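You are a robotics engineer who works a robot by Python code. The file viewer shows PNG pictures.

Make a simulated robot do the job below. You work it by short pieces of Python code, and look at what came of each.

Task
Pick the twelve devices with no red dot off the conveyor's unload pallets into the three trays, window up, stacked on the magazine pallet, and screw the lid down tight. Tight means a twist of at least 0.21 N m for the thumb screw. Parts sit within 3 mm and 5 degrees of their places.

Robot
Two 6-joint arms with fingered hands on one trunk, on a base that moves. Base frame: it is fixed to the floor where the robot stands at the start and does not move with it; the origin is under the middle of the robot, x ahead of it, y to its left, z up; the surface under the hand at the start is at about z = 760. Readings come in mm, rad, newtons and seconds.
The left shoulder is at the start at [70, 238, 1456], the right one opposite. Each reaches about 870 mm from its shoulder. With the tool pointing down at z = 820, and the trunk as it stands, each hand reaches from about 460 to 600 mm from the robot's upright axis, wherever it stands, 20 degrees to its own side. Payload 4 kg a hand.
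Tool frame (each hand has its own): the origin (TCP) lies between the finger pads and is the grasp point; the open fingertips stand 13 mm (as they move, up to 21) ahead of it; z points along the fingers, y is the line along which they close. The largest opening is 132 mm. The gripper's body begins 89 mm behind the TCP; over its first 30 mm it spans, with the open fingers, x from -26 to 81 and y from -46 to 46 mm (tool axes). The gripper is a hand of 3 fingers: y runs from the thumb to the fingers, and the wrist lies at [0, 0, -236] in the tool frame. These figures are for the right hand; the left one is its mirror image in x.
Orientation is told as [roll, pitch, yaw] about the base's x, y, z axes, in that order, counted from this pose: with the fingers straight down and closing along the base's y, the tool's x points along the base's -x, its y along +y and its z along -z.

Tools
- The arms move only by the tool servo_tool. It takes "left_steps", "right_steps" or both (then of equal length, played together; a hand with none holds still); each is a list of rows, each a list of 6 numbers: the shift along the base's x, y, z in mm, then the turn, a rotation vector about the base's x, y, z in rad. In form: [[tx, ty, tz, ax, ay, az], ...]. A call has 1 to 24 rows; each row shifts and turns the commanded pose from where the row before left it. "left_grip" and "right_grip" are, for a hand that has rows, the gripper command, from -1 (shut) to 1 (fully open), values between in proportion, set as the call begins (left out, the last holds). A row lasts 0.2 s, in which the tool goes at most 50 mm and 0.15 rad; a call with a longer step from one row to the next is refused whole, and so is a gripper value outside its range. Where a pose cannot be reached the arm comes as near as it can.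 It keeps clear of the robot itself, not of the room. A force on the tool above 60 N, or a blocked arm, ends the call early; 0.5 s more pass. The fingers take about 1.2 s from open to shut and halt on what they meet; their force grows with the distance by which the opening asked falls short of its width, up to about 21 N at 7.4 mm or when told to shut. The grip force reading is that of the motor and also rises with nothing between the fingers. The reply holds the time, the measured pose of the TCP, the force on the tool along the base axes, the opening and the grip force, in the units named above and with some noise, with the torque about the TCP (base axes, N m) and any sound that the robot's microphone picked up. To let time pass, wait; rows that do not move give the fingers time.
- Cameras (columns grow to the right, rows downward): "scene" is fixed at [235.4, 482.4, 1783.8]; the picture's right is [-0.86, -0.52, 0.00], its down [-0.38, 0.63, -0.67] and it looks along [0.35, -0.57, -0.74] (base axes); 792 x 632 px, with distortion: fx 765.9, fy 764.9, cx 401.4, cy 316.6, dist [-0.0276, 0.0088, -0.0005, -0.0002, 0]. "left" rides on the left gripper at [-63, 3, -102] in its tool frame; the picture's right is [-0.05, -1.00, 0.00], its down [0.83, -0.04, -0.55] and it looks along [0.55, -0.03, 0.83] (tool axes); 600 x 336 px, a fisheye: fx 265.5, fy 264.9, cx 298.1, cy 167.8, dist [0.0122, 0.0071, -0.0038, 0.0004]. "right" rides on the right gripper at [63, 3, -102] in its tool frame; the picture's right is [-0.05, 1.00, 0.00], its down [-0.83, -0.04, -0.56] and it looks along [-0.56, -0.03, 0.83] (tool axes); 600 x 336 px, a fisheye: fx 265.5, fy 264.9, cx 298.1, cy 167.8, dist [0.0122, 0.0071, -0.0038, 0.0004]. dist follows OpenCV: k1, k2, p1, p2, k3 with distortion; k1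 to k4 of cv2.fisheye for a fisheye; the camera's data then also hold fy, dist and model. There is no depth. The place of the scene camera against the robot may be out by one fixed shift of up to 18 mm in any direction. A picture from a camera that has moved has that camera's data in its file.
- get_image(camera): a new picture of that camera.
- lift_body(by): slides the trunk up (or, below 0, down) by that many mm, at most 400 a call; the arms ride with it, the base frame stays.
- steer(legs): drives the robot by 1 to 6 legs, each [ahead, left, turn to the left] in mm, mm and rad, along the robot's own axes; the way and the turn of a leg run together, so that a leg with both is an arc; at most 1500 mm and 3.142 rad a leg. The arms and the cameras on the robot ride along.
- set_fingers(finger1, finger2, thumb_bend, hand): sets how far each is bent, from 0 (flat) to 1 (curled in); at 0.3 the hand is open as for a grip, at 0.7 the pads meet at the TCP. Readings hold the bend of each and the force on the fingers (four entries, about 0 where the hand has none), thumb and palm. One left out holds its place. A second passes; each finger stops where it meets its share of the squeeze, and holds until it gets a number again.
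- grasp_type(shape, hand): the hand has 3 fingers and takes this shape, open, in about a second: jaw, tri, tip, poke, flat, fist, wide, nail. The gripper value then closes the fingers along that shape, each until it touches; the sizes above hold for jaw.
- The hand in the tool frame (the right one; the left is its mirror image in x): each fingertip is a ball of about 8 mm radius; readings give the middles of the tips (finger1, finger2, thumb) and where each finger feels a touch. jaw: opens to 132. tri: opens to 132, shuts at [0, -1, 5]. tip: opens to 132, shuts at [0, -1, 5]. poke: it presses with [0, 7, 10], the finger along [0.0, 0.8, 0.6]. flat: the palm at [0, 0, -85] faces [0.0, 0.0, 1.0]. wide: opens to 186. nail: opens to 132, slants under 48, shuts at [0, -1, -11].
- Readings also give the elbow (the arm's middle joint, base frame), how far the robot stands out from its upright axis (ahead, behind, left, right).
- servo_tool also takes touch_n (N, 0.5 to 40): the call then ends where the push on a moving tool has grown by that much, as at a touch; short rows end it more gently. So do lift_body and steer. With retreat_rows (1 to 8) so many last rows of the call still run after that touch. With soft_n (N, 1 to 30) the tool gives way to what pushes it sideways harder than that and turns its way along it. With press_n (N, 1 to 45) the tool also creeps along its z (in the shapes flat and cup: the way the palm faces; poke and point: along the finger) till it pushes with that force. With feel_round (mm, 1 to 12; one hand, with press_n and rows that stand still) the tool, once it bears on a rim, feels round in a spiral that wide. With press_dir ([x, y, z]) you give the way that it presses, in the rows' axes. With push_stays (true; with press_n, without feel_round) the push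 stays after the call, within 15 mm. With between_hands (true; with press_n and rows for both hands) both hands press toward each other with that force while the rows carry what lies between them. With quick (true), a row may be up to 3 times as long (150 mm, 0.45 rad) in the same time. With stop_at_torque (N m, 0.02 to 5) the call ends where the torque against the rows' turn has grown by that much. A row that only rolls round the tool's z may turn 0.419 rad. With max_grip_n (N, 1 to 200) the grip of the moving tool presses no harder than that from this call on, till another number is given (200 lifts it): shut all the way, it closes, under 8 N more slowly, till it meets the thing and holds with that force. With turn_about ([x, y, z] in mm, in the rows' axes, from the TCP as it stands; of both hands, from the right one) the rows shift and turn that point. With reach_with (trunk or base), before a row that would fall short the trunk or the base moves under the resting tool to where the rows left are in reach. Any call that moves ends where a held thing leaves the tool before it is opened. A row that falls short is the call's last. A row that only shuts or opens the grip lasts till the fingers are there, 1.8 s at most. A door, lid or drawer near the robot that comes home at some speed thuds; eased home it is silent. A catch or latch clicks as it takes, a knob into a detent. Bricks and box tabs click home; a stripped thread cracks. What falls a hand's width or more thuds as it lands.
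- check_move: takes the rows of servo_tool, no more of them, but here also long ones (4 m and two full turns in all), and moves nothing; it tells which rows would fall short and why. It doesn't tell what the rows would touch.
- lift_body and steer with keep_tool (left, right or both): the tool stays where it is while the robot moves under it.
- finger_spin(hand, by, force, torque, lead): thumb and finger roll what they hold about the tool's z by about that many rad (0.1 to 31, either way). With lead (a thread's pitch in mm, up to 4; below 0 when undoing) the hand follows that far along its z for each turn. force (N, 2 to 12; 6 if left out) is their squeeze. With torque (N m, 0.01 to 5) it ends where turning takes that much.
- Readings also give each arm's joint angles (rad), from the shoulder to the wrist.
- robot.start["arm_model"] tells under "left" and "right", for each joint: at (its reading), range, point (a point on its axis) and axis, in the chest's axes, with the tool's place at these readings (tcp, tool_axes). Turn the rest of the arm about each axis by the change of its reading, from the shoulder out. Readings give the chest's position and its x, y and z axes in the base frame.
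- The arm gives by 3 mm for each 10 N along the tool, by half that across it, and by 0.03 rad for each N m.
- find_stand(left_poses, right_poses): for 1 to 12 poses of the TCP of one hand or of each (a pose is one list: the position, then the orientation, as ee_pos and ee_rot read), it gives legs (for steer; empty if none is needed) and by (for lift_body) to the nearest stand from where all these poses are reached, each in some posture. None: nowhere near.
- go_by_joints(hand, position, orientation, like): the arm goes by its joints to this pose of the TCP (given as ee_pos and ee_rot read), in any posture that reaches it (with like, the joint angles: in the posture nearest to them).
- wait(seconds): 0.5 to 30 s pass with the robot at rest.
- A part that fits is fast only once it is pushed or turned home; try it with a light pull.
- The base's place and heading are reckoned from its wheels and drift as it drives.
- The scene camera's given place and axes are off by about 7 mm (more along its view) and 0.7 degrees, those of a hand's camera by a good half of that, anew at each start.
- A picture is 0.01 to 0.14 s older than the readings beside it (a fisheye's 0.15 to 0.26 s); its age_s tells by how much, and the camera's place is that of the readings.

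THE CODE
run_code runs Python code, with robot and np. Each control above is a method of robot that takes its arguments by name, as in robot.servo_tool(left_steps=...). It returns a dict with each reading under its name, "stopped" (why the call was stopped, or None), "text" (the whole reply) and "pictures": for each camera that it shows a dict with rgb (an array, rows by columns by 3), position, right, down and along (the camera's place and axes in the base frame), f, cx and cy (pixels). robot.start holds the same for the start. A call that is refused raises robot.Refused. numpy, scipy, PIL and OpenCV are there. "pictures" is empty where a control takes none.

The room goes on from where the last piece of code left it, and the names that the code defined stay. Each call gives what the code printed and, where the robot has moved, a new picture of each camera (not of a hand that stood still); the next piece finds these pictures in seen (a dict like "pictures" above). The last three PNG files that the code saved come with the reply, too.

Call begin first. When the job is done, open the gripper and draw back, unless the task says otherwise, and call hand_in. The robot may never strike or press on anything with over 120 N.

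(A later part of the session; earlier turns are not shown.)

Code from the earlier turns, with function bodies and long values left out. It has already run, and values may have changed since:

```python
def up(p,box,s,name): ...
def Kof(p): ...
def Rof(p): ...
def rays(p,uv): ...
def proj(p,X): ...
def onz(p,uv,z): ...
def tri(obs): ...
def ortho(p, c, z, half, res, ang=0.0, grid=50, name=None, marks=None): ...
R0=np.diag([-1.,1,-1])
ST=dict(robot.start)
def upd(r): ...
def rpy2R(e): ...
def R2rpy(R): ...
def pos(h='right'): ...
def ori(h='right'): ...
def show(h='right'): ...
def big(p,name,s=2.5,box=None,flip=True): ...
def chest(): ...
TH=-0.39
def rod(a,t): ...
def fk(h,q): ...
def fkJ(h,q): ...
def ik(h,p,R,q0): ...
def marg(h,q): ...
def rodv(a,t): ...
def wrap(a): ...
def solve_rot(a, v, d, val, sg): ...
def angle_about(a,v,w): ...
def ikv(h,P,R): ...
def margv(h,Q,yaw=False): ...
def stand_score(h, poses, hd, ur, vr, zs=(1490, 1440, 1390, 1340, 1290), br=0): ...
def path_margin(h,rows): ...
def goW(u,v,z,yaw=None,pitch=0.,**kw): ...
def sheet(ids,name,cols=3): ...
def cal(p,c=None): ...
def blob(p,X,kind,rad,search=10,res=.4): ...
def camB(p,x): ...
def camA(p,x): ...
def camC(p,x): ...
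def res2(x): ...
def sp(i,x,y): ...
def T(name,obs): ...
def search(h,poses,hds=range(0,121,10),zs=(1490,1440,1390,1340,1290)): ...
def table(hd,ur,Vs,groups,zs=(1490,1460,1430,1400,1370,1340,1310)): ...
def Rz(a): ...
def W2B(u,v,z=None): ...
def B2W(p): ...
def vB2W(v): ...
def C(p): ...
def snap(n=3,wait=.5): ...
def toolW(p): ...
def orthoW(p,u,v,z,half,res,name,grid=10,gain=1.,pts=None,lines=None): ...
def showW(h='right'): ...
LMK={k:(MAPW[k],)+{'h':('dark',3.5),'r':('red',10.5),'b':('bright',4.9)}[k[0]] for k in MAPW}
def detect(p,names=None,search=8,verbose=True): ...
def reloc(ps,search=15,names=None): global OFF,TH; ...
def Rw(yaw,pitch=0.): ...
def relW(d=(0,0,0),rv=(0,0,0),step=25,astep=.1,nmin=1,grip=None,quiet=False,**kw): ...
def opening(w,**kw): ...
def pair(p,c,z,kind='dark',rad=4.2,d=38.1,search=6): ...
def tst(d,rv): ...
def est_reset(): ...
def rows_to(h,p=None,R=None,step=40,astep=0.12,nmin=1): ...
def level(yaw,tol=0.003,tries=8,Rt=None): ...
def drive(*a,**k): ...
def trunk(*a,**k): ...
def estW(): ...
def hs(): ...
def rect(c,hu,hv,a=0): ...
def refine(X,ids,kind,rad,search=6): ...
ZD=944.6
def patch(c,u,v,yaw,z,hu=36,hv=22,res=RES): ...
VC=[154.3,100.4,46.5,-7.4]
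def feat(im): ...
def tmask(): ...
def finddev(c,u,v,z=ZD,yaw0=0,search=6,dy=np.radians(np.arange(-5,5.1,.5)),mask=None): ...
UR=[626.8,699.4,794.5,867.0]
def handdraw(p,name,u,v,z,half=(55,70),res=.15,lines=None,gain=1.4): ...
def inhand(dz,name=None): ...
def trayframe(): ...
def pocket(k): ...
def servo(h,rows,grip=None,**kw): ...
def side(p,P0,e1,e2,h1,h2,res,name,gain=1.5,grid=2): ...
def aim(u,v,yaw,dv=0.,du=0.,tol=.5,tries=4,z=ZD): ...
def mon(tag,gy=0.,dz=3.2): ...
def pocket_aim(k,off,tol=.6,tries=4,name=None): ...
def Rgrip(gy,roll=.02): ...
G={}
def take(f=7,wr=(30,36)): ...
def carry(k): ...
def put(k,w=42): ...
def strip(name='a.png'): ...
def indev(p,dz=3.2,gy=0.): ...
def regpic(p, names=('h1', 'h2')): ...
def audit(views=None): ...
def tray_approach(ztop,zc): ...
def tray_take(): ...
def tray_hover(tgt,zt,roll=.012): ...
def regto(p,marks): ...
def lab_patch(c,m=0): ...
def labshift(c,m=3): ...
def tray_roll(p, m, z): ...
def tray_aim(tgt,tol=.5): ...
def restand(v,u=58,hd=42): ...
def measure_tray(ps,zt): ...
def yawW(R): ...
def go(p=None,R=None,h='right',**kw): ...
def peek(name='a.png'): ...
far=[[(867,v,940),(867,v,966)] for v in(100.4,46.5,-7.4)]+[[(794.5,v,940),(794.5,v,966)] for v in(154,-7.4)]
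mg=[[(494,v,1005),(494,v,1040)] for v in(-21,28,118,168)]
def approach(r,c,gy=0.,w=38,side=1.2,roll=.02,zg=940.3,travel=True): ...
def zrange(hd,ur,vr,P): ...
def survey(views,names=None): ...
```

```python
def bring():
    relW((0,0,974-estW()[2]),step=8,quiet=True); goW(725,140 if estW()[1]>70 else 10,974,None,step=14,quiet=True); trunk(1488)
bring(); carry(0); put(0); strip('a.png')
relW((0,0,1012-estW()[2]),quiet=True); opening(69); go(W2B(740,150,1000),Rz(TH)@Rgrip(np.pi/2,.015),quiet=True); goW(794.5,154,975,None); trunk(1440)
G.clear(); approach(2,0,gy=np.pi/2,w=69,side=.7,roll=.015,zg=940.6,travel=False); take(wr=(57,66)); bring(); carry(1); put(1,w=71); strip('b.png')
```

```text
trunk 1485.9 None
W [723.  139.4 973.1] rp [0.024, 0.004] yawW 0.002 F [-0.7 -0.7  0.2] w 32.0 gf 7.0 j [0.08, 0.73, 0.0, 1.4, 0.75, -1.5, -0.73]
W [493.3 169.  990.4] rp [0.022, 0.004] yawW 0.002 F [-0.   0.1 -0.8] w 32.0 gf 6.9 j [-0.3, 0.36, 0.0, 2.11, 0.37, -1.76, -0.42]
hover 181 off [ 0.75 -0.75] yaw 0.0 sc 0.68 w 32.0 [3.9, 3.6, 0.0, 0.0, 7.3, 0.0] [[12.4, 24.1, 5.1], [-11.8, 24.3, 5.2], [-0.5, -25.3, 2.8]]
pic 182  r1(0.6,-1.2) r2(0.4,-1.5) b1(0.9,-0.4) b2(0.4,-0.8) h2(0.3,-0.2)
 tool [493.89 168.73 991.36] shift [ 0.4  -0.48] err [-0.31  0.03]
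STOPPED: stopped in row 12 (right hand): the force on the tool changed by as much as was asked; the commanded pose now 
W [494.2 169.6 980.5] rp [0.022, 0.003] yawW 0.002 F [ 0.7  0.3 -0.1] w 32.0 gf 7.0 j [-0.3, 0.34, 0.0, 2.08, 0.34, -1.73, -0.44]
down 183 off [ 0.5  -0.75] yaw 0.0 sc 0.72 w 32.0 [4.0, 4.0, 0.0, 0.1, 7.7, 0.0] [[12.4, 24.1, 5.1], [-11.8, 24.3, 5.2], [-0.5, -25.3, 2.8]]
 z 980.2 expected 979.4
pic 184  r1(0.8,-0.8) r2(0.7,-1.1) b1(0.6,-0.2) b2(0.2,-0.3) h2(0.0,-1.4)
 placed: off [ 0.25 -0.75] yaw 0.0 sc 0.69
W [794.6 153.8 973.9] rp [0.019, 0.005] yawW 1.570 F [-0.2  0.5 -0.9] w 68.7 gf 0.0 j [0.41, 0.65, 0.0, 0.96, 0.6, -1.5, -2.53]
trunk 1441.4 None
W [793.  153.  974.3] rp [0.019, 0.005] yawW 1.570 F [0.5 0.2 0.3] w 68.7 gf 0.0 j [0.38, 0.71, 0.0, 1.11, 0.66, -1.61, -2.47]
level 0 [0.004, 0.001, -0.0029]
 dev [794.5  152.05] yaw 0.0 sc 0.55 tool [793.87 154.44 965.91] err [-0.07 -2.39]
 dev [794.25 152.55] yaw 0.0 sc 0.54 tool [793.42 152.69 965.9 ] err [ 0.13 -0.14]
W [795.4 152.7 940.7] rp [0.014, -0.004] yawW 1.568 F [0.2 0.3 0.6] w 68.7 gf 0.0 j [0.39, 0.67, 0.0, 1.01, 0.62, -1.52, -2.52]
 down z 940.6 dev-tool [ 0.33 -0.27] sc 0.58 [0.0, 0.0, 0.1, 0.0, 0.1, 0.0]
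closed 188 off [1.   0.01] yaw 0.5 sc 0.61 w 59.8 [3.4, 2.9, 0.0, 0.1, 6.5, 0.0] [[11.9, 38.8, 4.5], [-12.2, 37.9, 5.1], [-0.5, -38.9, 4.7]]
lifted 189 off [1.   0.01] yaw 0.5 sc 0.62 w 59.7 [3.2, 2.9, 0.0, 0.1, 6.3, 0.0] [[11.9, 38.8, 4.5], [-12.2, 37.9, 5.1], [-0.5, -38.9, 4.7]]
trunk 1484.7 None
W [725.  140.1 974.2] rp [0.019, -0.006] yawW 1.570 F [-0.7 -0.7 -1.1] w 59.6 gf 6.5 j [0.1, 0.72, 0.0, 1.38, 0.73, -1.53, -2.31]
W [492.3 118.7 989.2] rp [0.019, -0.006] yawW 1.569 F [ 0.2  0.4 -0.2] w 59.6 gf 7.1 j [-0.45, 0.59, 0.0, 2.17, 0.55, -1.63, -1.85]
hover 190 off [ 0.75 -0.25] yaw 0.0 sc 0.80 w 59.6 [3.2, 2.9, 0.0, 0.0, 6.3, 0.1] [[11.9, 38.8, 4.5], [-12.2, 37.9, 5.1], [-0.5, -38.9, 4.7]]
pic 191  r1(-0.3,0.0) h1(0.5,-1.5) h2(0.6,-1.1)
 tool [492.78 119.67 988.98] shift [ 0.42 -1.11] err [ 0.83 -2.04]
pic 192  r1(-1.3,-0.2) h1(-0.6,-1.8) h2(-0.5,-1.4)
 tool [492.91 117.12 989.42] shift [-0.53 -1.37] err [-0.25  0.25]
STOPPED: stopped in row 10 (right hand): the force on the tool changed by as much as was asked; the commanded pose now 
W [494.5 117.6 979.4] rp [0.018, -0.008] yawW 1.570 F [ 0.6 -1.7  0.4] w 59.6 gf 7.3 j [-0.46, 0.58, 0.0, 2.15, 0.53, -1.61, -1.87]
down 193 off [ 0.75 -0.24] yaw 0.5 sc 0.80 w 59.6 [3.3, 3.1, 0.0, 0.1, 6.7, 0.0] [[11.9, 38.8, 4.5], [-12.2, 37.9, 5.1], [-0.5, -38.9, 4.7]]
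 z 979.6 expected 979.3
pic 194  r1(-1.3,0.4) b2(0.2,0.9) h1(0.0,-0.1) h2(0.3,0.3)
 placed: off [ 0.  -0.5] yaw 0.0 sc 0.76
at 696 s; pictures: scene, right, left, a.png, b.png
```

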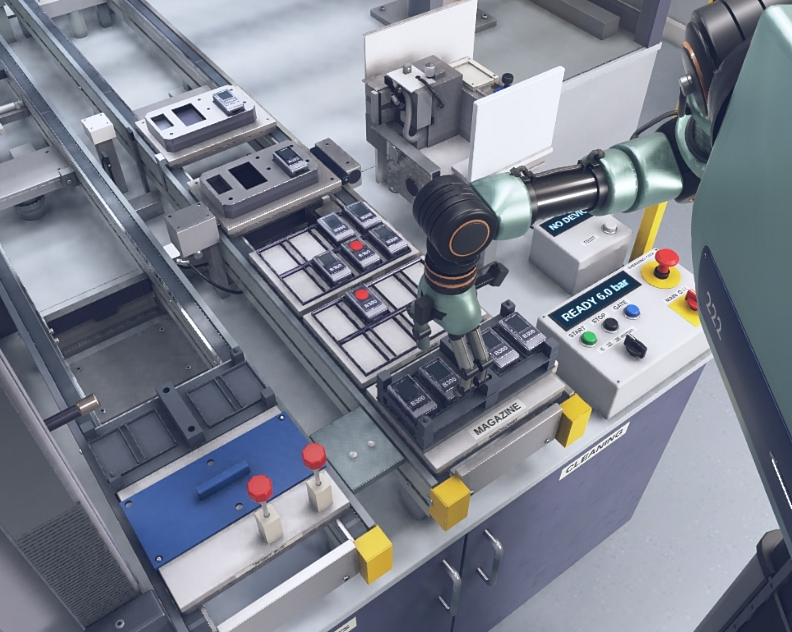

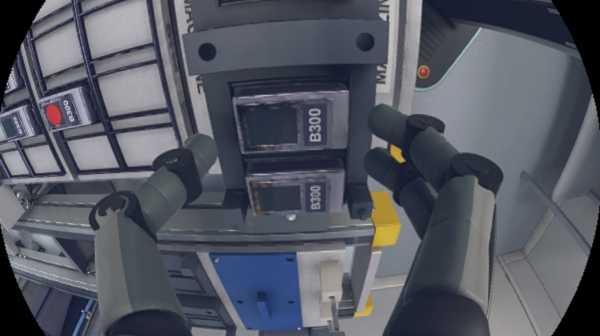

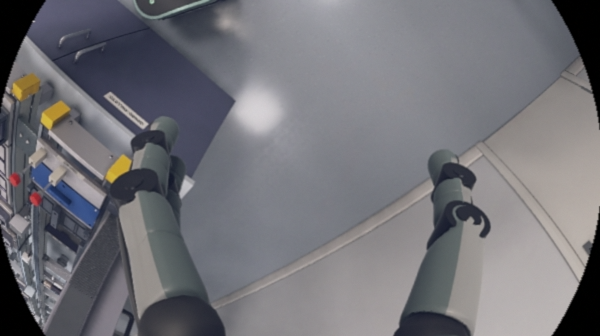

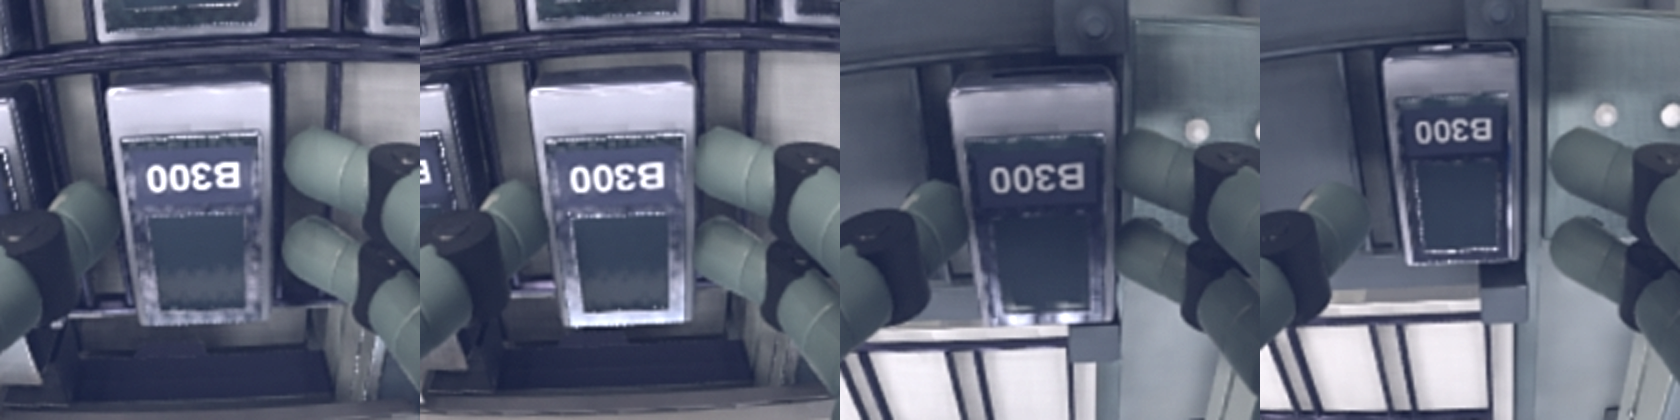

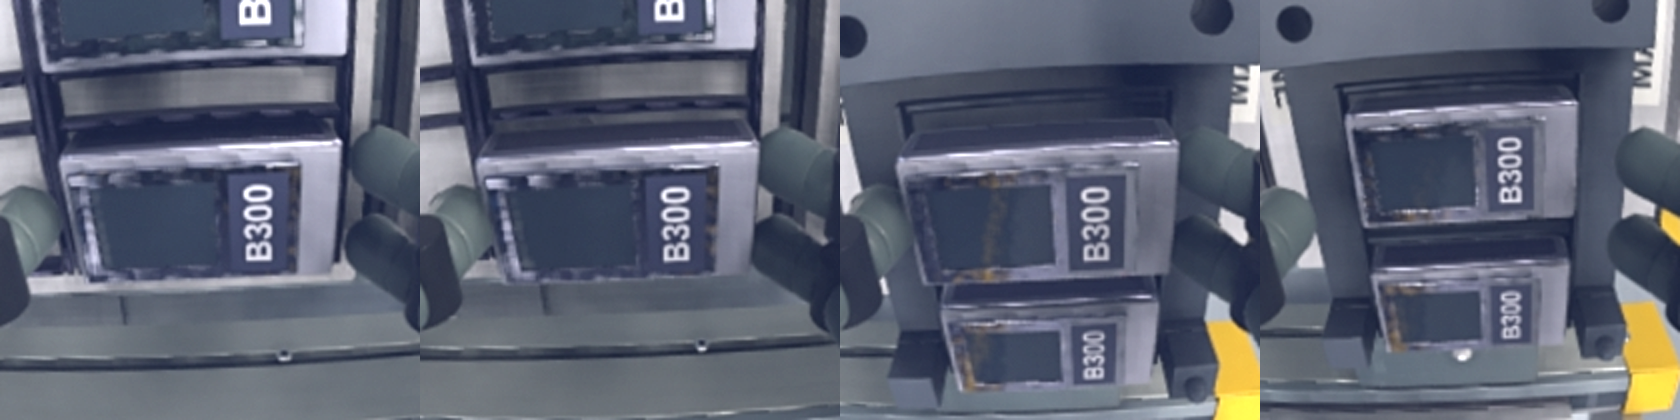

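```python
ps=audit([(500,80,0),(505,110,1.57),(510,75,-1.57),(530,80,-3.0)])
for p_ in ps: detect(p_,search=4)
```

```text
pocket 0 off [0.23 0.81] top below bar 3.1 yaws [ 0. -1. -1.] res [0.1 0.6 0.5]
pocket 1 off [-0.27 -0.34] top below bar 2.8 yaws [0.  0.  0.5 0. ] res [0.1 0.4 0.3 0.4]
pocket 2 off [0.26 0.01] top below bar 3.1 yaws [-0.5 -0.5 -0.5] res [0.3 0.2 0.4]
pocket 3 off [ 0.65 -0.59] top below bar 2.7 yaws [ 0.5  0.  -0.5] res [0.7 0.2 0.8]
pic 195  r1(-0.0,-0.9) r2(-0.5,-1.0) b1(2.0,-2.7) b2(-0.1,-0.8) h1(-0.3,-1.5) h2(0.0,-1.4)
pic 196  r1(-0.8,-0.2) h1(0.3,-0.7) h2(0.6,-0.4)
pic 197  r1(-1.8,0.4) r2(-2.0,0.8) h1(-1.0,-0.3) h2(-1.0,-0.2)
pic 198  b2(0.1,0.5) h1(-0.3,-1.1) h2(-0.6,-0.6)
at 715 s; pictures: scene, right, a.png
```

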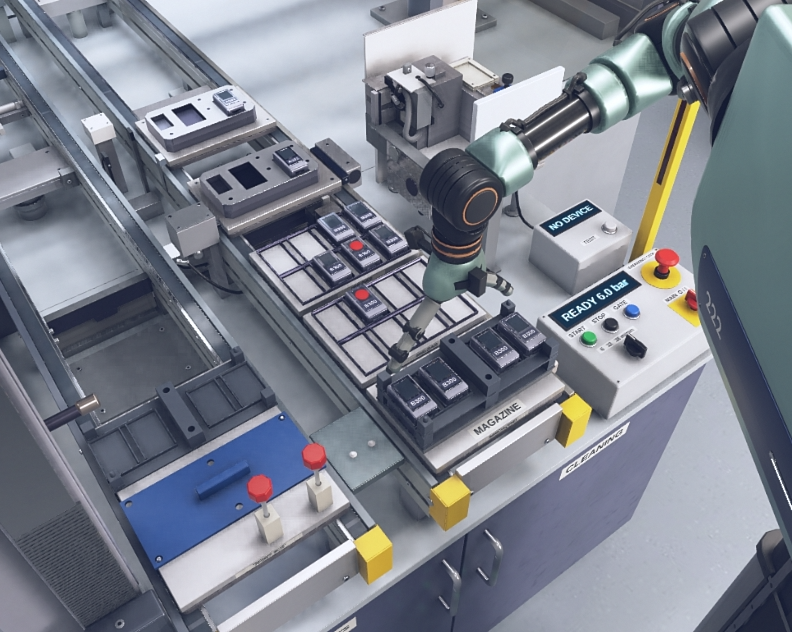

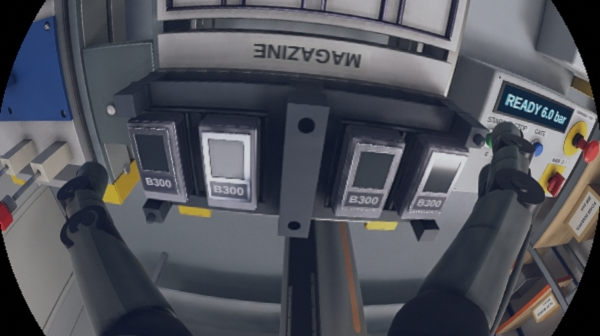

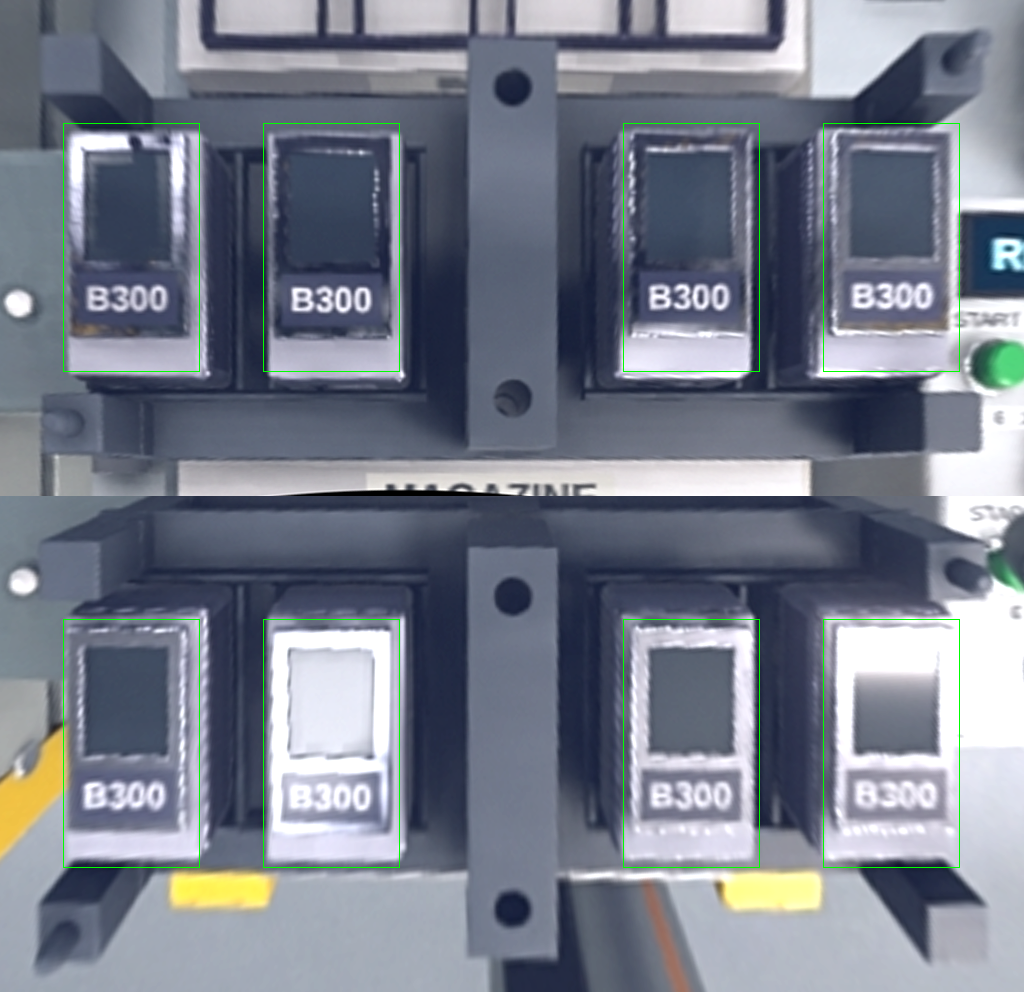

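```python
goW(560,120,1012,-1.5,quiet=True); goW(600,150,1015,0,quiet=True)
tray_approach(950.5,1420); tray_take()
def tray_hover(tgt,zt):
    zseat=zt+26-G['dz']; zh=zseat+14; Rg=Rz(-G['dyaw'])@R0
    if estW()[2]<1003: relW((0,0,1003-estW()[2]),step=8,quiet=True)
    goW(670,340,1003,None,step=14,quiet=True); trunk(1488)
    goW(640,160,zh+6,None,step=14,quiet=True); goW(540,90,zh+6,None,step=14,quiet=True)
    go(W2B(tgt[0]-G['off'][0],tgt[1]-G['off'][1],zh),Rz(TH)@Rg,step=12)
    p=snap(n=2); t,R=toolW(p); m,yaw,t,R=pair(p,t,t[2]+G['dz']); ro=tray_roll(p,m,m[2]); e=R2rpy(R); print('tray roll',ro)
    Rg=Rz(e[2]-yaw)@rod(np.array([1.,0,0]),e[0]-ro)@R0; go(None,Rz(TH)@Rg); level(0,Rt=Rg,tol=.003)
    return tray_aim(tgt)
p=tray_hover((494.0,73.3),986.3)
```

```text
trunk 1462.4 None
W [ 638.4  199.7 1019.9] rp [-0.002, 0.003] yawW 0.001 F [-0.7 -0.1  1.1] w 35.8 gf 0.1 j [0.09, 0.6, 0.0, 1.77, 0.62, -1.82, -0.49]
W [675.5 415.3 971.2] rp [-0.001, 0.005] yawW 0.002 F [-0.2 -0.5  0.3] w 35.8 gf 0.0 j [0.8, 0.12, 0.0, 0.68, 0.09, -1.49, -0.7]
trunk 1415.9 None
W [676.3 414.9 972. ] rp [0.0, 0.001] yawW 0.001 F [-0.   0.9  0. ] w 35.8 gf 0.1 j [0.78, 0.13, 0.0, 0.88, 0.09, -1.66, -0.69]
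level 0 [-0.0, 0.003, 0.0009]
pair [674.05 414.64 950.5 ] dist 75.59 yaw -0.0037 score 44 44 r 4.5 4.6 | tool [673.64 416.21 970.17] [-0.0025, 0.0022, 0.0024]
pair [674.13 414.89 950.5 ] dist 75.75 yaw -0.0033 score 41 41 r 4.5 4.6 | tool [674.11 415.16 970.24] [-0.0013, 0.0017, 0.0026]
W [674.3 414.7 946.8] rp [-0.001, 0.001] yawW 0.003 F [0.2 0.7 0.2] w 35.8 gf 0.1 j [0.78, 0.12, 0.0, 0.8, 0.09, -1.58, -0.7]
pair [674.64 414.38 950.5 ] dist 76.03 yaw -0.0043 score 38 41 r 4.5 4.6 | tool [674.23 415.15 946.69] [-0.0011, 0.0016, 0.0023]
W [674.  415.8 946.4] rp [-0.001, 0.001] yawW 0.003 F [ 0.   1.2 -0.8] w 18.0 gf 19.7 j [0.78, 0.12, 0.0, 0.8, 0.09, -1.58, -0.7]
W [674.4 414.8 968.5] rp [-0.001, 0.001] yawW 0.003 F [ 0.6  0.  -1.2] w 18.0 gf 20.4 j [0.77, 0.13, 0.0, 0.89, 0.09, -1.66, -0.69]
   tips [[11.8, 15.7, 4.6], [-12.2, 17.0, 4.9], [-0.4, -16.6, 4.4]] ff [9.7, 8.3, 0.0, 0.0, 17.8, 0.1] T [-0.01 -0.01 -0.02]
pair [675.03 414.53 972.81] dist 76.37 yaw 0.0071 score 38 34 r 4.6 4.7 | tool [674.27 414.69 969.  ] [-0.0017, 0.0023, 0.0021]
{'dz': np.float64(3.8063556134331975), 'off': array([ 0.76, -0.16]), 'dyaw': np.float64(0.005007065481977479)}
trunk 1486.1 None
W [ 670.6  340.1 1002.6] rp [-0.002, 0.002] yawW 0.003 F [ 0.1  0.2 -1.1] w 17.9 gf 20.0 j [0.52, 0.23, 0.0, 1.16, 0.2, -1.69, -0.7]
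W [ 492.1   74.9 1023.8] rp [0.002, -0.001] yawW -0.010 F [ 0.6  0.4 -1.2] w 17.0 gf 20.0 j [-0.71, 1.11, 0.0, 2.32, 0.77, -1.32, 0.08]
pair [ 493.26   74.93 1027.26] dist 76.89 yaw -0.0097 score 63 47 r 4.6 4.5 | tool [ 492.37   75.29 1023.46] [0.0042, -0.0023, -0.0096]
tray roll 0.01640889891493356
W [ 493.5   73.1 1021.8] rp [-0.01, -0.003] yawW -0.002 F [ 0.2 -0.  -1.8] w 17.0 gf 19.9 j [-0.69, 1.06, 0.0, 2.32, 0.76, -1.37, 0.04]
level 4 [0.0012, -0.002, -0.0022]
pair [ 493.62   74.87 1025.82] dist 77.20 yaw -0.0018 score 55 44 r 4.7 4.6 | tool [ 492.57   74.93 1022.02] [-0.0108, -0.0036, -0.0013]
 shift [0. 1.] sc 0.88 err [ 0.38 -0.57] roll -0.014
pair [ 494.76   73.38 1025.06] dist 77.09 yaw -0.0005 score 57 45 r 4.7 4.6 | tool [ 493.74   73.43 1021.26] [-0.0105, -0.0014, 0.0001]
 shift [0.4 0. ] sc 0.89 err [-0.36 -0.08] roll -0.016
at 759 s; pictures: scene, right, left, a.png
```

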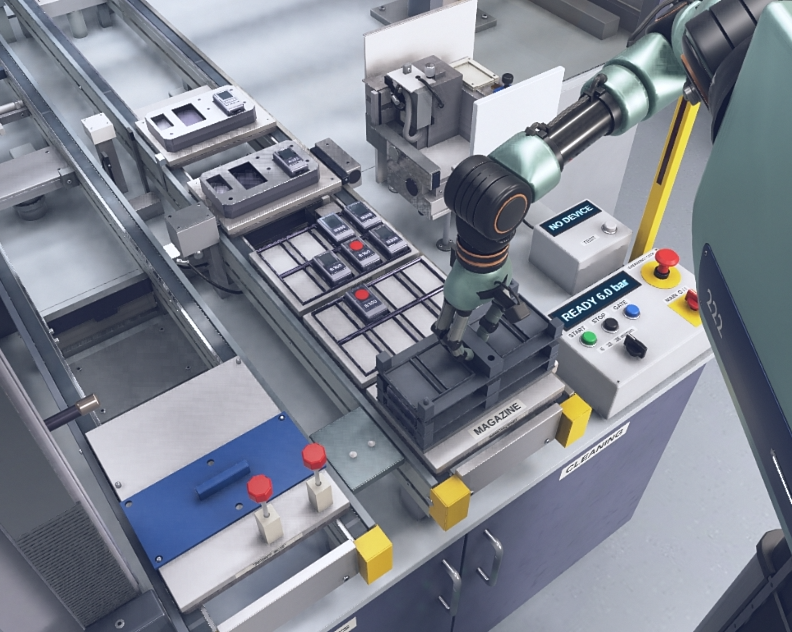

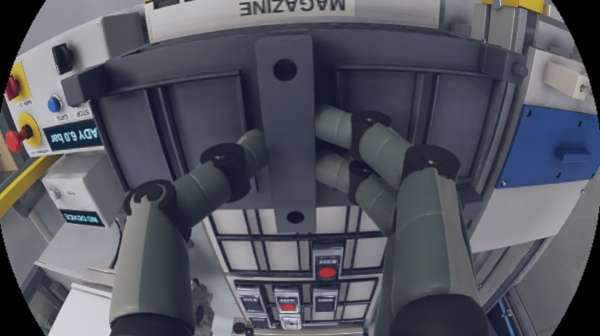

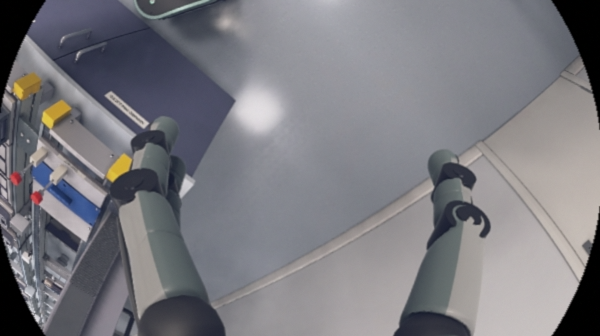

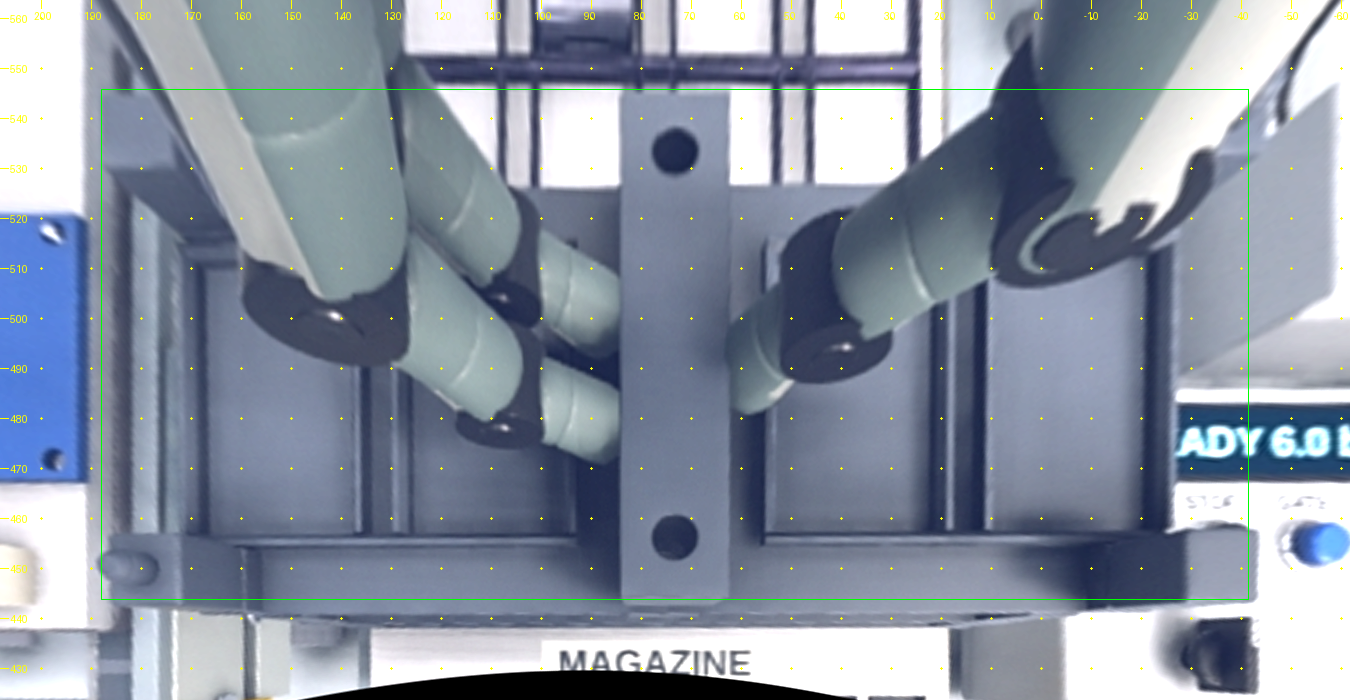

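```python
G['dz']=4.6
Rg=Rz(0)@rod(np.array([1.,0,0]),.004)@R0; go(None,Rz(TH)@Rg); level(0,Rt=Rg,tol=.003)
p=tray_aim((494.0,73.3))
r=relW((0,0,1004.5-estW()[2]),step=1.2,touch_n=4); hs(); p=snap(); t,R=toolW(p); print(labshift(C(p)))
m,yaw,t,R=pair(p,t,1012.3); print(tray_roll(p,m,1012.3))
orthoW(C(p),t[0],t[1],1012.3,(70,135),0.2,'a.png',gain=1.7,lines=[rect(m,51,114.7,yaw)]);
```

```text
W [ 493.    72.7 1021.3] rp [0.0, -0.001] yawW -0.002 F [ 0.4 -0.5 -1.7] w 18.2 gf 19.6 j [-0.71, 1.1, 0.0, 2.32, 0.77, -1.32, 0.07]
level 5 [0.002, 0.003, -0.0011]
pair [ 493.66   74.49 1026.78] dist 76.37 yaw -0.0016 score 58 44 r 4.6 4.6 | tool [ 493.14   74.54 1022.18] [0.006, 0.0019, -0.0009]
 shift [0.  1.2] sc 0.89 err [0.34 0.01] roll 0.004
STOPPED: stopped in row 15 (right hand): the force on the tool changed by as much as was asked; the commanded pose now 
W [ 491.8   74.2 1008.3] rp [0.006, 0.003] yawW -0.001 F [-0.9 -0.1  0.1] w 19.0 gf 20.3 j [-0.68, 0.98, 0.0, 2.28, 0.72, -1.36, -0.02]
   tips [[12.1, 15.7, 4.8], [-11.6, 15.4, 3.9], [-0.4, -16.6, 4.4]] ff [9.4, 10.0, 0.0, 0.1, 19.7, 0.0] T [-0.05  0.04  0.03]
(array([-1. ,  0.6]), np.float32(0.89605045))
pair [ 492.55   74.2  1012.3 ] dist 75.97 yaw 0.0003 score 55 42 r 4.6 4.6 | tool [ 491.98   74.57 1007.61] [0.006, 0.003, -0.0014]
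-0.0014624806556647963
at 767 s; pictures: scene, right, a.png
```

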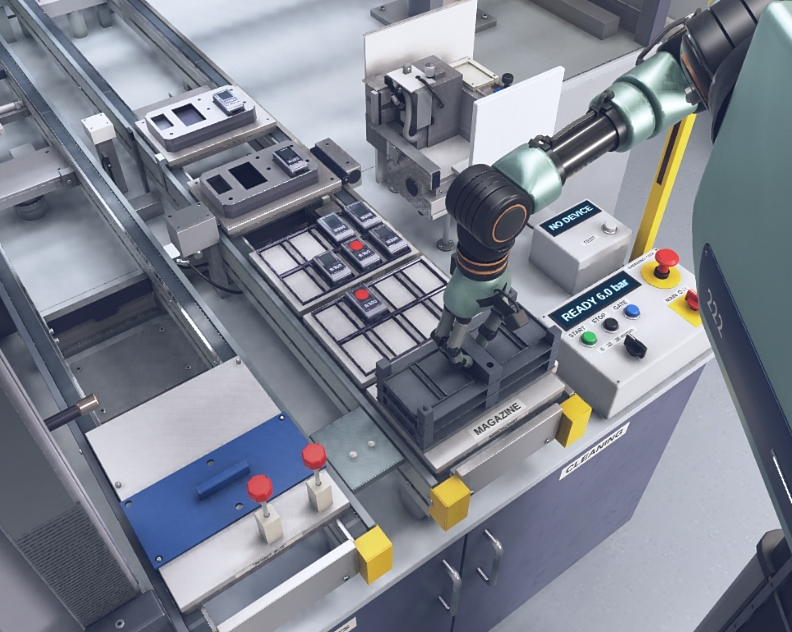

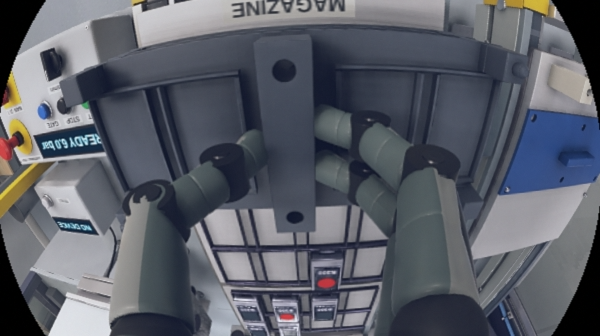

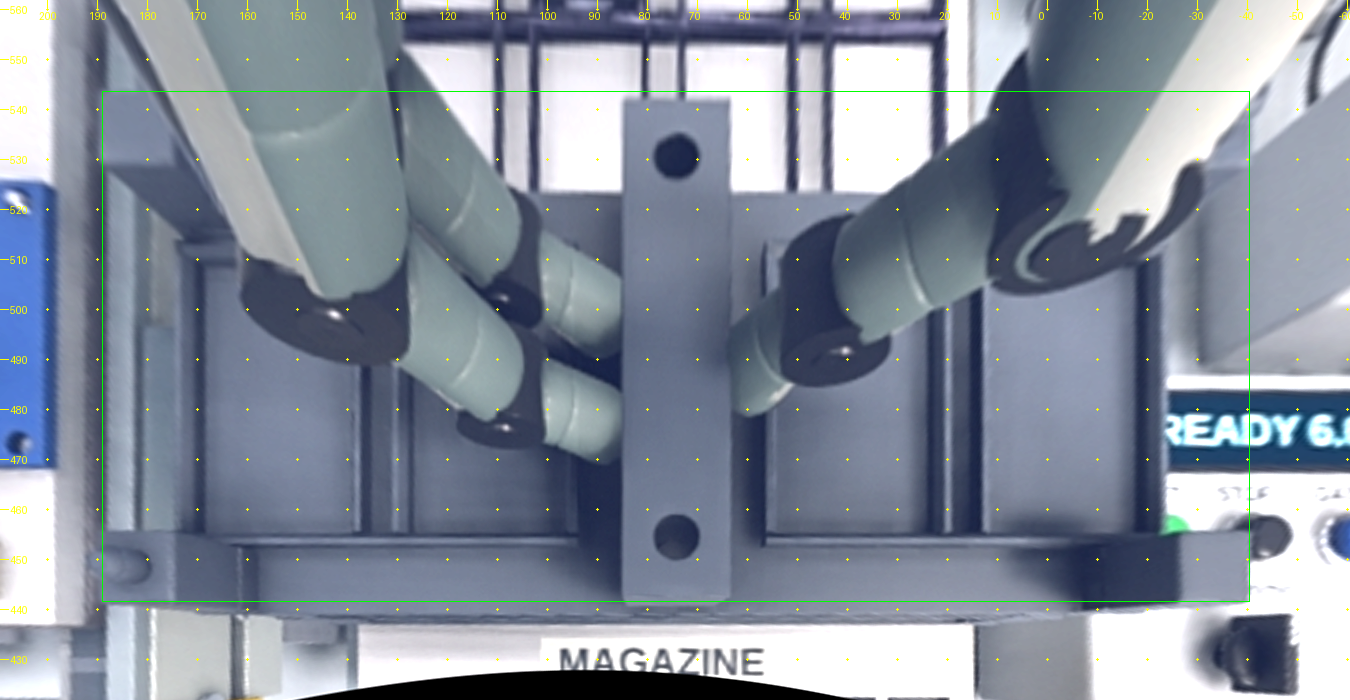

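```python
opening(34); relW((0,0,1036-estW()[2]),step=12); goW(530,100,1036,0,quiet=True); upd(robot.grasp_type(shape='wide',hand='right'))
for k,u in(('h1',532.0),('h2',455.8)): LMK[k]=(np.array([u,73.6,1012.3]),'dark',4.5)
ps=[]
for a,b,y in [(520,130,1.5),(520,90,0.3),(550,90,-1.4),(570,100,-2.8)]:
    goW(a,b,1035,y,quiet=True); ps.append(snap(n=2))
measure_tray(ps,1012.3); goW(560,100,1035,-1.3,quiet=True); pk=peek()
```

```text
W [ 492.6   72.9 1034.3] rp [0.006, 0.003] yawW -0.001 F [ 0.2  0.3 -0.6] w 33.1 gf 0.1 j [-0.77, 1.29, 0.0, 2.35, 0.83, -1.2, 0.2]
[ 531.9    73.87 1012.31] 4 [0.5 1.1 0.7 0.7] rad 4.5
[ 455.68   73.88 1011.88] 3 [1.  0.5 0.4] rad 4.5
NOT MOVED: right hand would fall short: row 1 (row 1: the arm can't take that pose from this posture; short by 6.0 mm and 0.14 rad; the last pose is in reach with the trunk moved by -450.0 mm; with reach_with the robot looks for a place from which the rows are in reach)
Traceback (most recent call last):
  File "code61", line 12, in peek
    o=Rw(y)@CT; goW(u-o[0],73.6-o[1],zt+20,y,quiet=True); p=snap(n=5); ps.append(p); c=C(p); print(c['position'])
                ~~~^^^^^^^^^^^^^^^^^^^^^^^^^^^^^^^^^^^^^
  File "code12", line 32, in goW
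    return go(W2B(u,v,z),R,**kw)
  File "code61", line 8, in go
    return _go(p,R,h,**kw)
  File "code12", line 26, in go
    print('NOT MOVED:',t.split('\n')[0]); raise RuntimeError('reach')
                                          ^^^^^^^^^^^^^^^^^^^^^^^^^^^
RuntimeError: reach
at 788 s; pictures: scene, right
```

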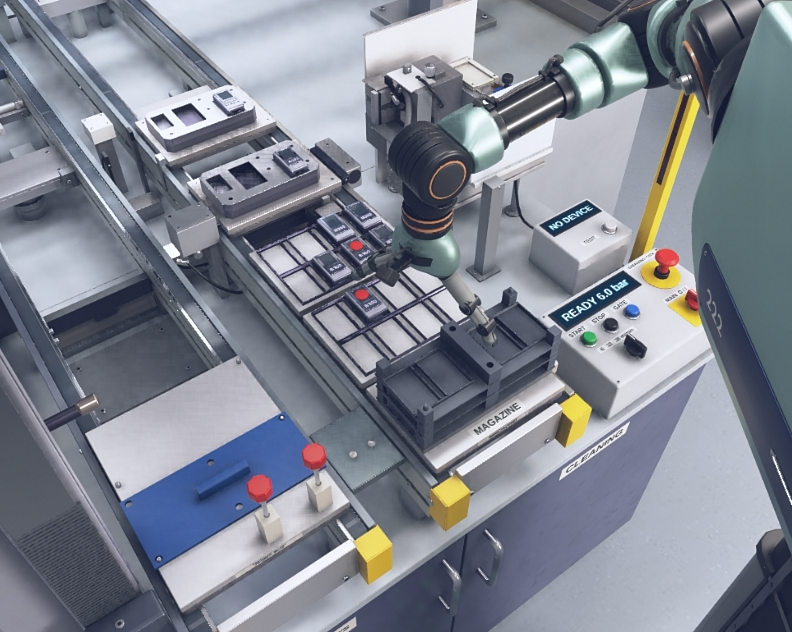

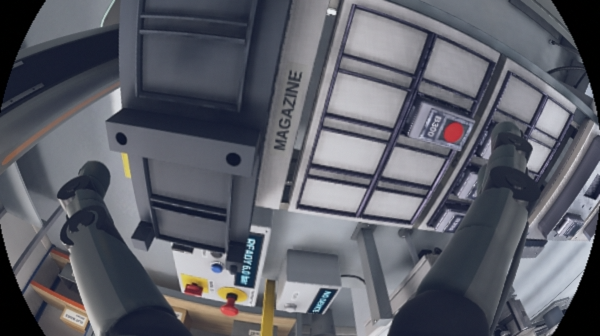

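```python
for k in('h1','h2'): LMK[k][0][2]=1012.2
upd(robot.grasp_type(shape='jaw',hand='right')); opening(38)
goW(640,110,1036,0,quiet=True); goW(780,70,990,0); trunk(1390)
def bring(v=140):
    relW((0,0,974-estW()[2]),step=8,quiet=True); goW(725,v,974,None,step=14,quiet=True); trunk(1488); goW(620,v,990,None,step=14,quiet=True)
G.clear(); goW(UR[3],VC[2],975,None); approach(3,2,travel=False); take(); bring(); carry(0); put(0); strip('a.png')
```

```text
W [781.1  70.  989.5] rp [0.001, -0.001] yawW 0.002 F [-0.1 -0.6 -0.3] w 38.3 gf 0.1 j [0.06, 0.9, 0.0, 1.24, 0.91, -1.43, -0.87]
trunk 1390.2 None
W [781.4  70.6 990. ] rp [0.001, -0.002] yawW 0.002 F [-0.1 -0.   0. ] w 38.3 gf 0.1 j [-0.02, 1.15, 0.0, 1.46, 1.16, -1.5, -0.71]
W [865.3  46.  975.5] rp [0.003, -0.001] yawW 0.002 F [-0.2  0.7 -0.3] w 38.3 gf 0.0 j [0.42, 0.95, 0.0, 0.92, 0.84, -1.57, -1.13]
level 0 [-0.002, 0.003, 0.0019]
 dev [867.75  43.75] yaw 0.0 sc 0.78 tool [867.9   46.74 967.51] err [-0.15 -1.79]
 dev [866.25  43.75] yaw 0.0 sc 0.77 tool [866.98  45.82 966.55] err [-0.73 -0.87]
 dev [866.48  43.75] yaw -0.5 sc 0.78 tool [867.07  45.1  966.44] err [-0.6  -0.14]
W [866.6  44.7 941. ] rp [0.018, 0.003] yawW 0.002 F [1.3 1.  1.2] w 37.9 gf 0.0 j [0.44, 0.91, 0.0, 0.81, 0.82, -1.48, -1.19]
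 down z 940.9 dev-tool [-0.39 -0.68] sc 0.83 [0.0, 0.0, 0.1, 0.1, 2.4, 0.0]
closed 216 off [ 0.25 -0.5 ] yaw -0.5 sc 0.82 w 32.6 [3.5, 3.1, 0.0, 0.0, 6.6, 0.0] [[12.0, 23.4, 4.6], [-12.1, 24.0, 5.0], [0.4, -24.6, 3.7]]
lifted 217 off [ 0.25 -0.25] yaw 0.0 sc 0.83 w 32.5 [3.4, 3.0, 0.1, 0.1, 6.3, 0.0] [[12.0, 23.4, 4.6], [-12.1, 24.0, 5.0], [0.4, -24.6, 3.7]]
trunk 1486.1 None
W [724.9 140.5 972.9] rp [0.019, 0.001] yawW 0.003 F [-1.3 -0.2 -0.6] w 32.6 gf 6.7 j [0.09, 0.72, 0.0, 1.39, 0.74, -1.5, -0.73]
W [ 493.5  168.8 1015. ] rp [0.019, 0.001] yawW 0.003 F [-0.2 -0.5 -1.5] w 32.6 gf 6.8 j [-0.28, 0.39, 0.0, 2.17, 0.4, -1.83, -0.38]
hover 218 off [ 0.25 -0.5 ] yaw -0.5 sc 0.68 w 32.6 [3.1, 3.3, 0.0, 0.0, 6.6, 0.0] [[12.0, 23.4, 4.6], [-12.1, 24.0, 5.0], [0.4, -24.6, 3.7]]
pic 219  r1(-1.9,-0.2) r2(-2.6,-0.1) b1(-0.4,0.2) b2(-0.8,-0.6) h2(-0.8,0.6)
 tool [ 492.82  169.73 1015.31] shift [-0.78  0.16] err [-0.07 -0.2 ]
STOPPED: stopped in row 11 (right hand): the force on the tool changed by as much as was asked; the commanded pose now 
W [ 493.2  168.5 1004.7] rp [0.019, 0.001] yawW 0.003 F [ 0.6 -0.2 -0.4] w 32.5 gf 6.9 j [-0.29, 0.37, 0.0, 2.15, 0.38, -1.8, -0.4]
down 220 off [ 0.49 -0.75] yaw -0.5 sc 0.71 w 32.5 [3.1, 3.7, 0.0, 0.1, 6.8, 0.1] [[12.0, 23.4, 4.6], [-12.1, 24.0, 5.0], [0.4, -24.6, 3.7]]
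 z 1005.1 expected 1005.5
pic 221  r1(-0.5,-1.4) r2(-0.9,-1.6) b2(0.0,-1.3) h2(-0.2,-2.5)
 placed: off [-0.75 -2.  ] yaw 0.0 sc 0.67
at 831 s; pictures: scene, right, a.png
```

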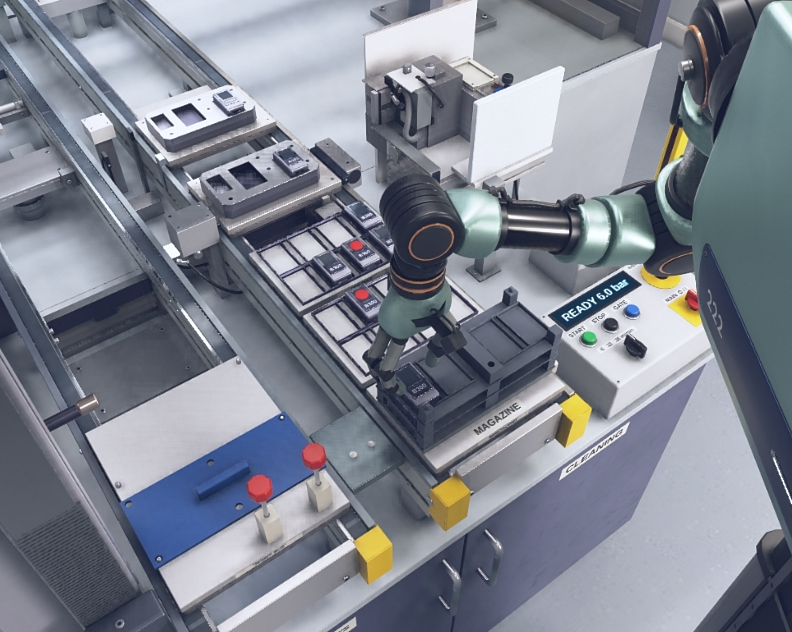

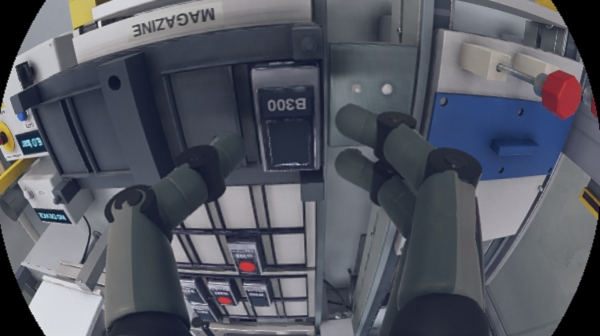

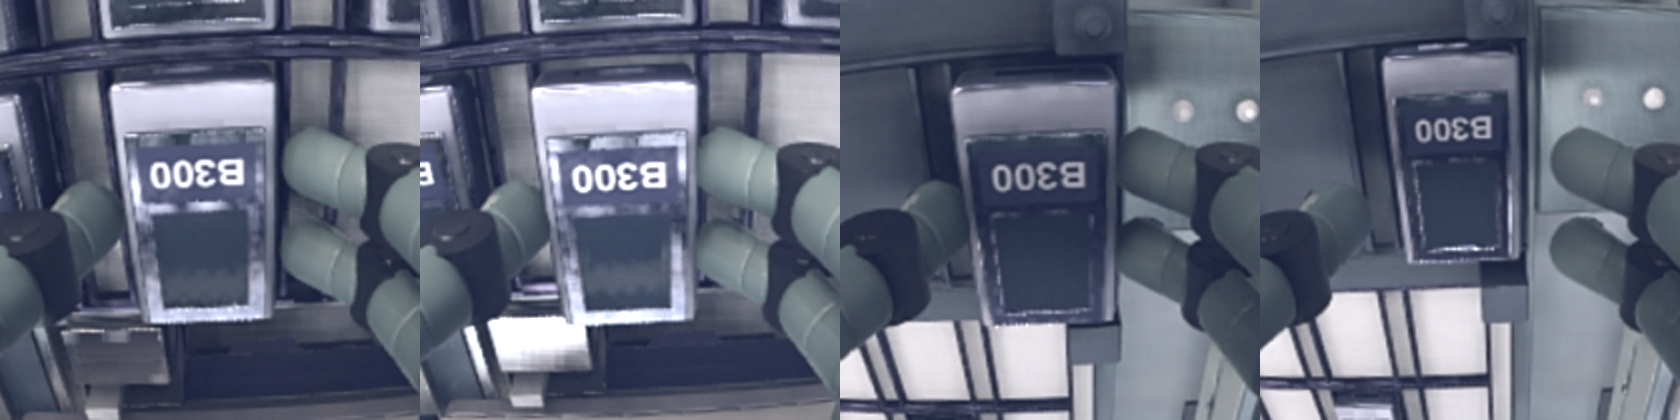

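```python
assert 'pp' in G
relW((0,0,1036-estW()[2]),quiet=True); opening(69); goW(600,150,1036,None,quiet=True); go(W2B(740,120,1000),Rz(TH)@Rgrip(np.pi/2,.015),quiet=True); goW(794.5,100,975,None); trunk(1450)
G.clear(); approach(2,1,gy=np.pi/2,w=69,side=.7,roll=.015,zg=940.6,travel=False); take(wr=(57,66)); bring(); carry(1); put(1,w=71); strip('b.png')
```

```text
W [795.1  99.1 975.6] rp [0.018, -0.002] yawW 1.567 F [ 0.6 -0.1  0.7] w 68.6 gf 0.1 j [0.26, 0.77, 0.0, 1.05, 0.76, -1.46, -2.53]
trunk 1452.6 None
W [796.8 100.2 976.3] rp [0.018, 0.0] yawW 1.567 F [-0.7  0.6  0. ] w 68.6 gf 0.0 j [0.23, 0.83, 0.0, 1.16, 0.82, -1.53, -2.48]
level 0 [0.002, 0.004, -0.0039]
 dev [794.01  98.9 ] yaw 0.5 sc 0.51 tool [793.17 100.62 965.35] err [ 0.14 -1.73]
 dev [794.02  99.14] yaw 1.0 sc 0.51 tool [792.94  98.59 965.94] err [0.38 0.55]
W [794.6  99.  940.2] rp [0.018, -0.002] yawW 1.567 F [-0.8  0.6 -0.4] w 68.7 gf 0.0 j [0.25, 0.78, 0.0, 1.06, 0.76, -1.46, -2.53]
 down z 940.5 dev-tool [1.09 0.53] sc 0.57 [0.0, 0.0, 0.0, 0.0, 0.4, 0.0]
closed 225 off [2.   0.52] yaw 0.5 sc 0.59 w 59.6 [3.4, 3.1, 0.0, 0.1, 7.6, 0.1] [[12.0, 37.3, 5.6], [-12.4, 36.9, 5.6], [-0.3, -40.3, 4.1]]
lifted 226 off [2.   0.52] yaw 0.5 sc 0.59 w 59.5 [3.4, 3.0, 0.1, 0.1, 6.4, 0.0] [[12.0, 37.3, 5.6], [-12.4, 36.9, 5.6], [-0.3, -40.3, 4.1]]
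trunk 1483.5 None
W [725.4 139.9 975.6] rp [0.016, 0.0] yawW 1.575 F [ 0.4 -0.3 -0.6] w 59.5 gf 6.8 j [0.11, 0.72, 0.0, 1.38, 0.73, -1.54, -2.31]
W [ 490.9  118.  1014.3] rp [0.016, 0.0] yawW 1.575 F [ 0.4  0.4 -0.5] w 59.5 gf 6.8 j [-0.45, 0.66, 0.0, 2.25, 0.6, -1.68, -1.78]
hover 227 off [1.75 0.25] yaw 0.0 sc 0.77 w 59.5 [3.3, 3.0, 0.0, 0.1, 6.3, 0.0] [[12.0, 37.3, 5.6], [-12.4, 36.9, 5.6], [-0.3, -40.3, 4.1]]
pic 228  r1(-1.4,-1.6) h1(-0.4,-3.0) h2(0.1,-3.2)
 tool [ 490.39  118.39 1014.31] shift [-0.61 -0.68] err [ 1.04 -0.44]
pic 229  r1(-2.3,0.2) h1(-1.3,-1.5) h2(-0.7,-1.9)
 tool [ 490.14  119.44 1014.53] shift [-0.95 -1.42] err [ 0.95 -2.23]
pic 230  r1(1.1,-0.1) h1(1.0,-1.7) h2(1.2,-2.0)
 tool [ 492.99  117.36 1014.65] shift [ 1.02 -1.56] err [ 0.06 -0.3 ]
STOPPED: stopped in row 11 (right hand): the force on the tool changed by as much as was asked; the commanded pose now 
W [ 493.3  116.7 1004.5] rp [0.014, 0.0] yawW 1.575 F [ 0.7 -1.   0.6] w 59.6 gf 7.3 j [-0.46, 0.65, 0.0, 2.22, 0.59, -1.66, -1.81]
down 231 off [1.75 0.25] yaw 0.0 sc 0.79 w 59.7 [3.4, 3.1, 0.1, 0.0, 6.8, 0.0] [[12.0, 37.3, 5.6], [-12.4, 36.9, 5.6], [-0.3, -40.3, 4.1]]
 z 1004.3 expected 1005.1
pic 232  r1(0.3,0.0) h1(0.1,-0.3) h2(0.1,-0.4)
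 placed: off [ 0.25 -0.5 ] yaw 0.0 sc 0.76
at 870 s; pictures: scene, right, b.png
```

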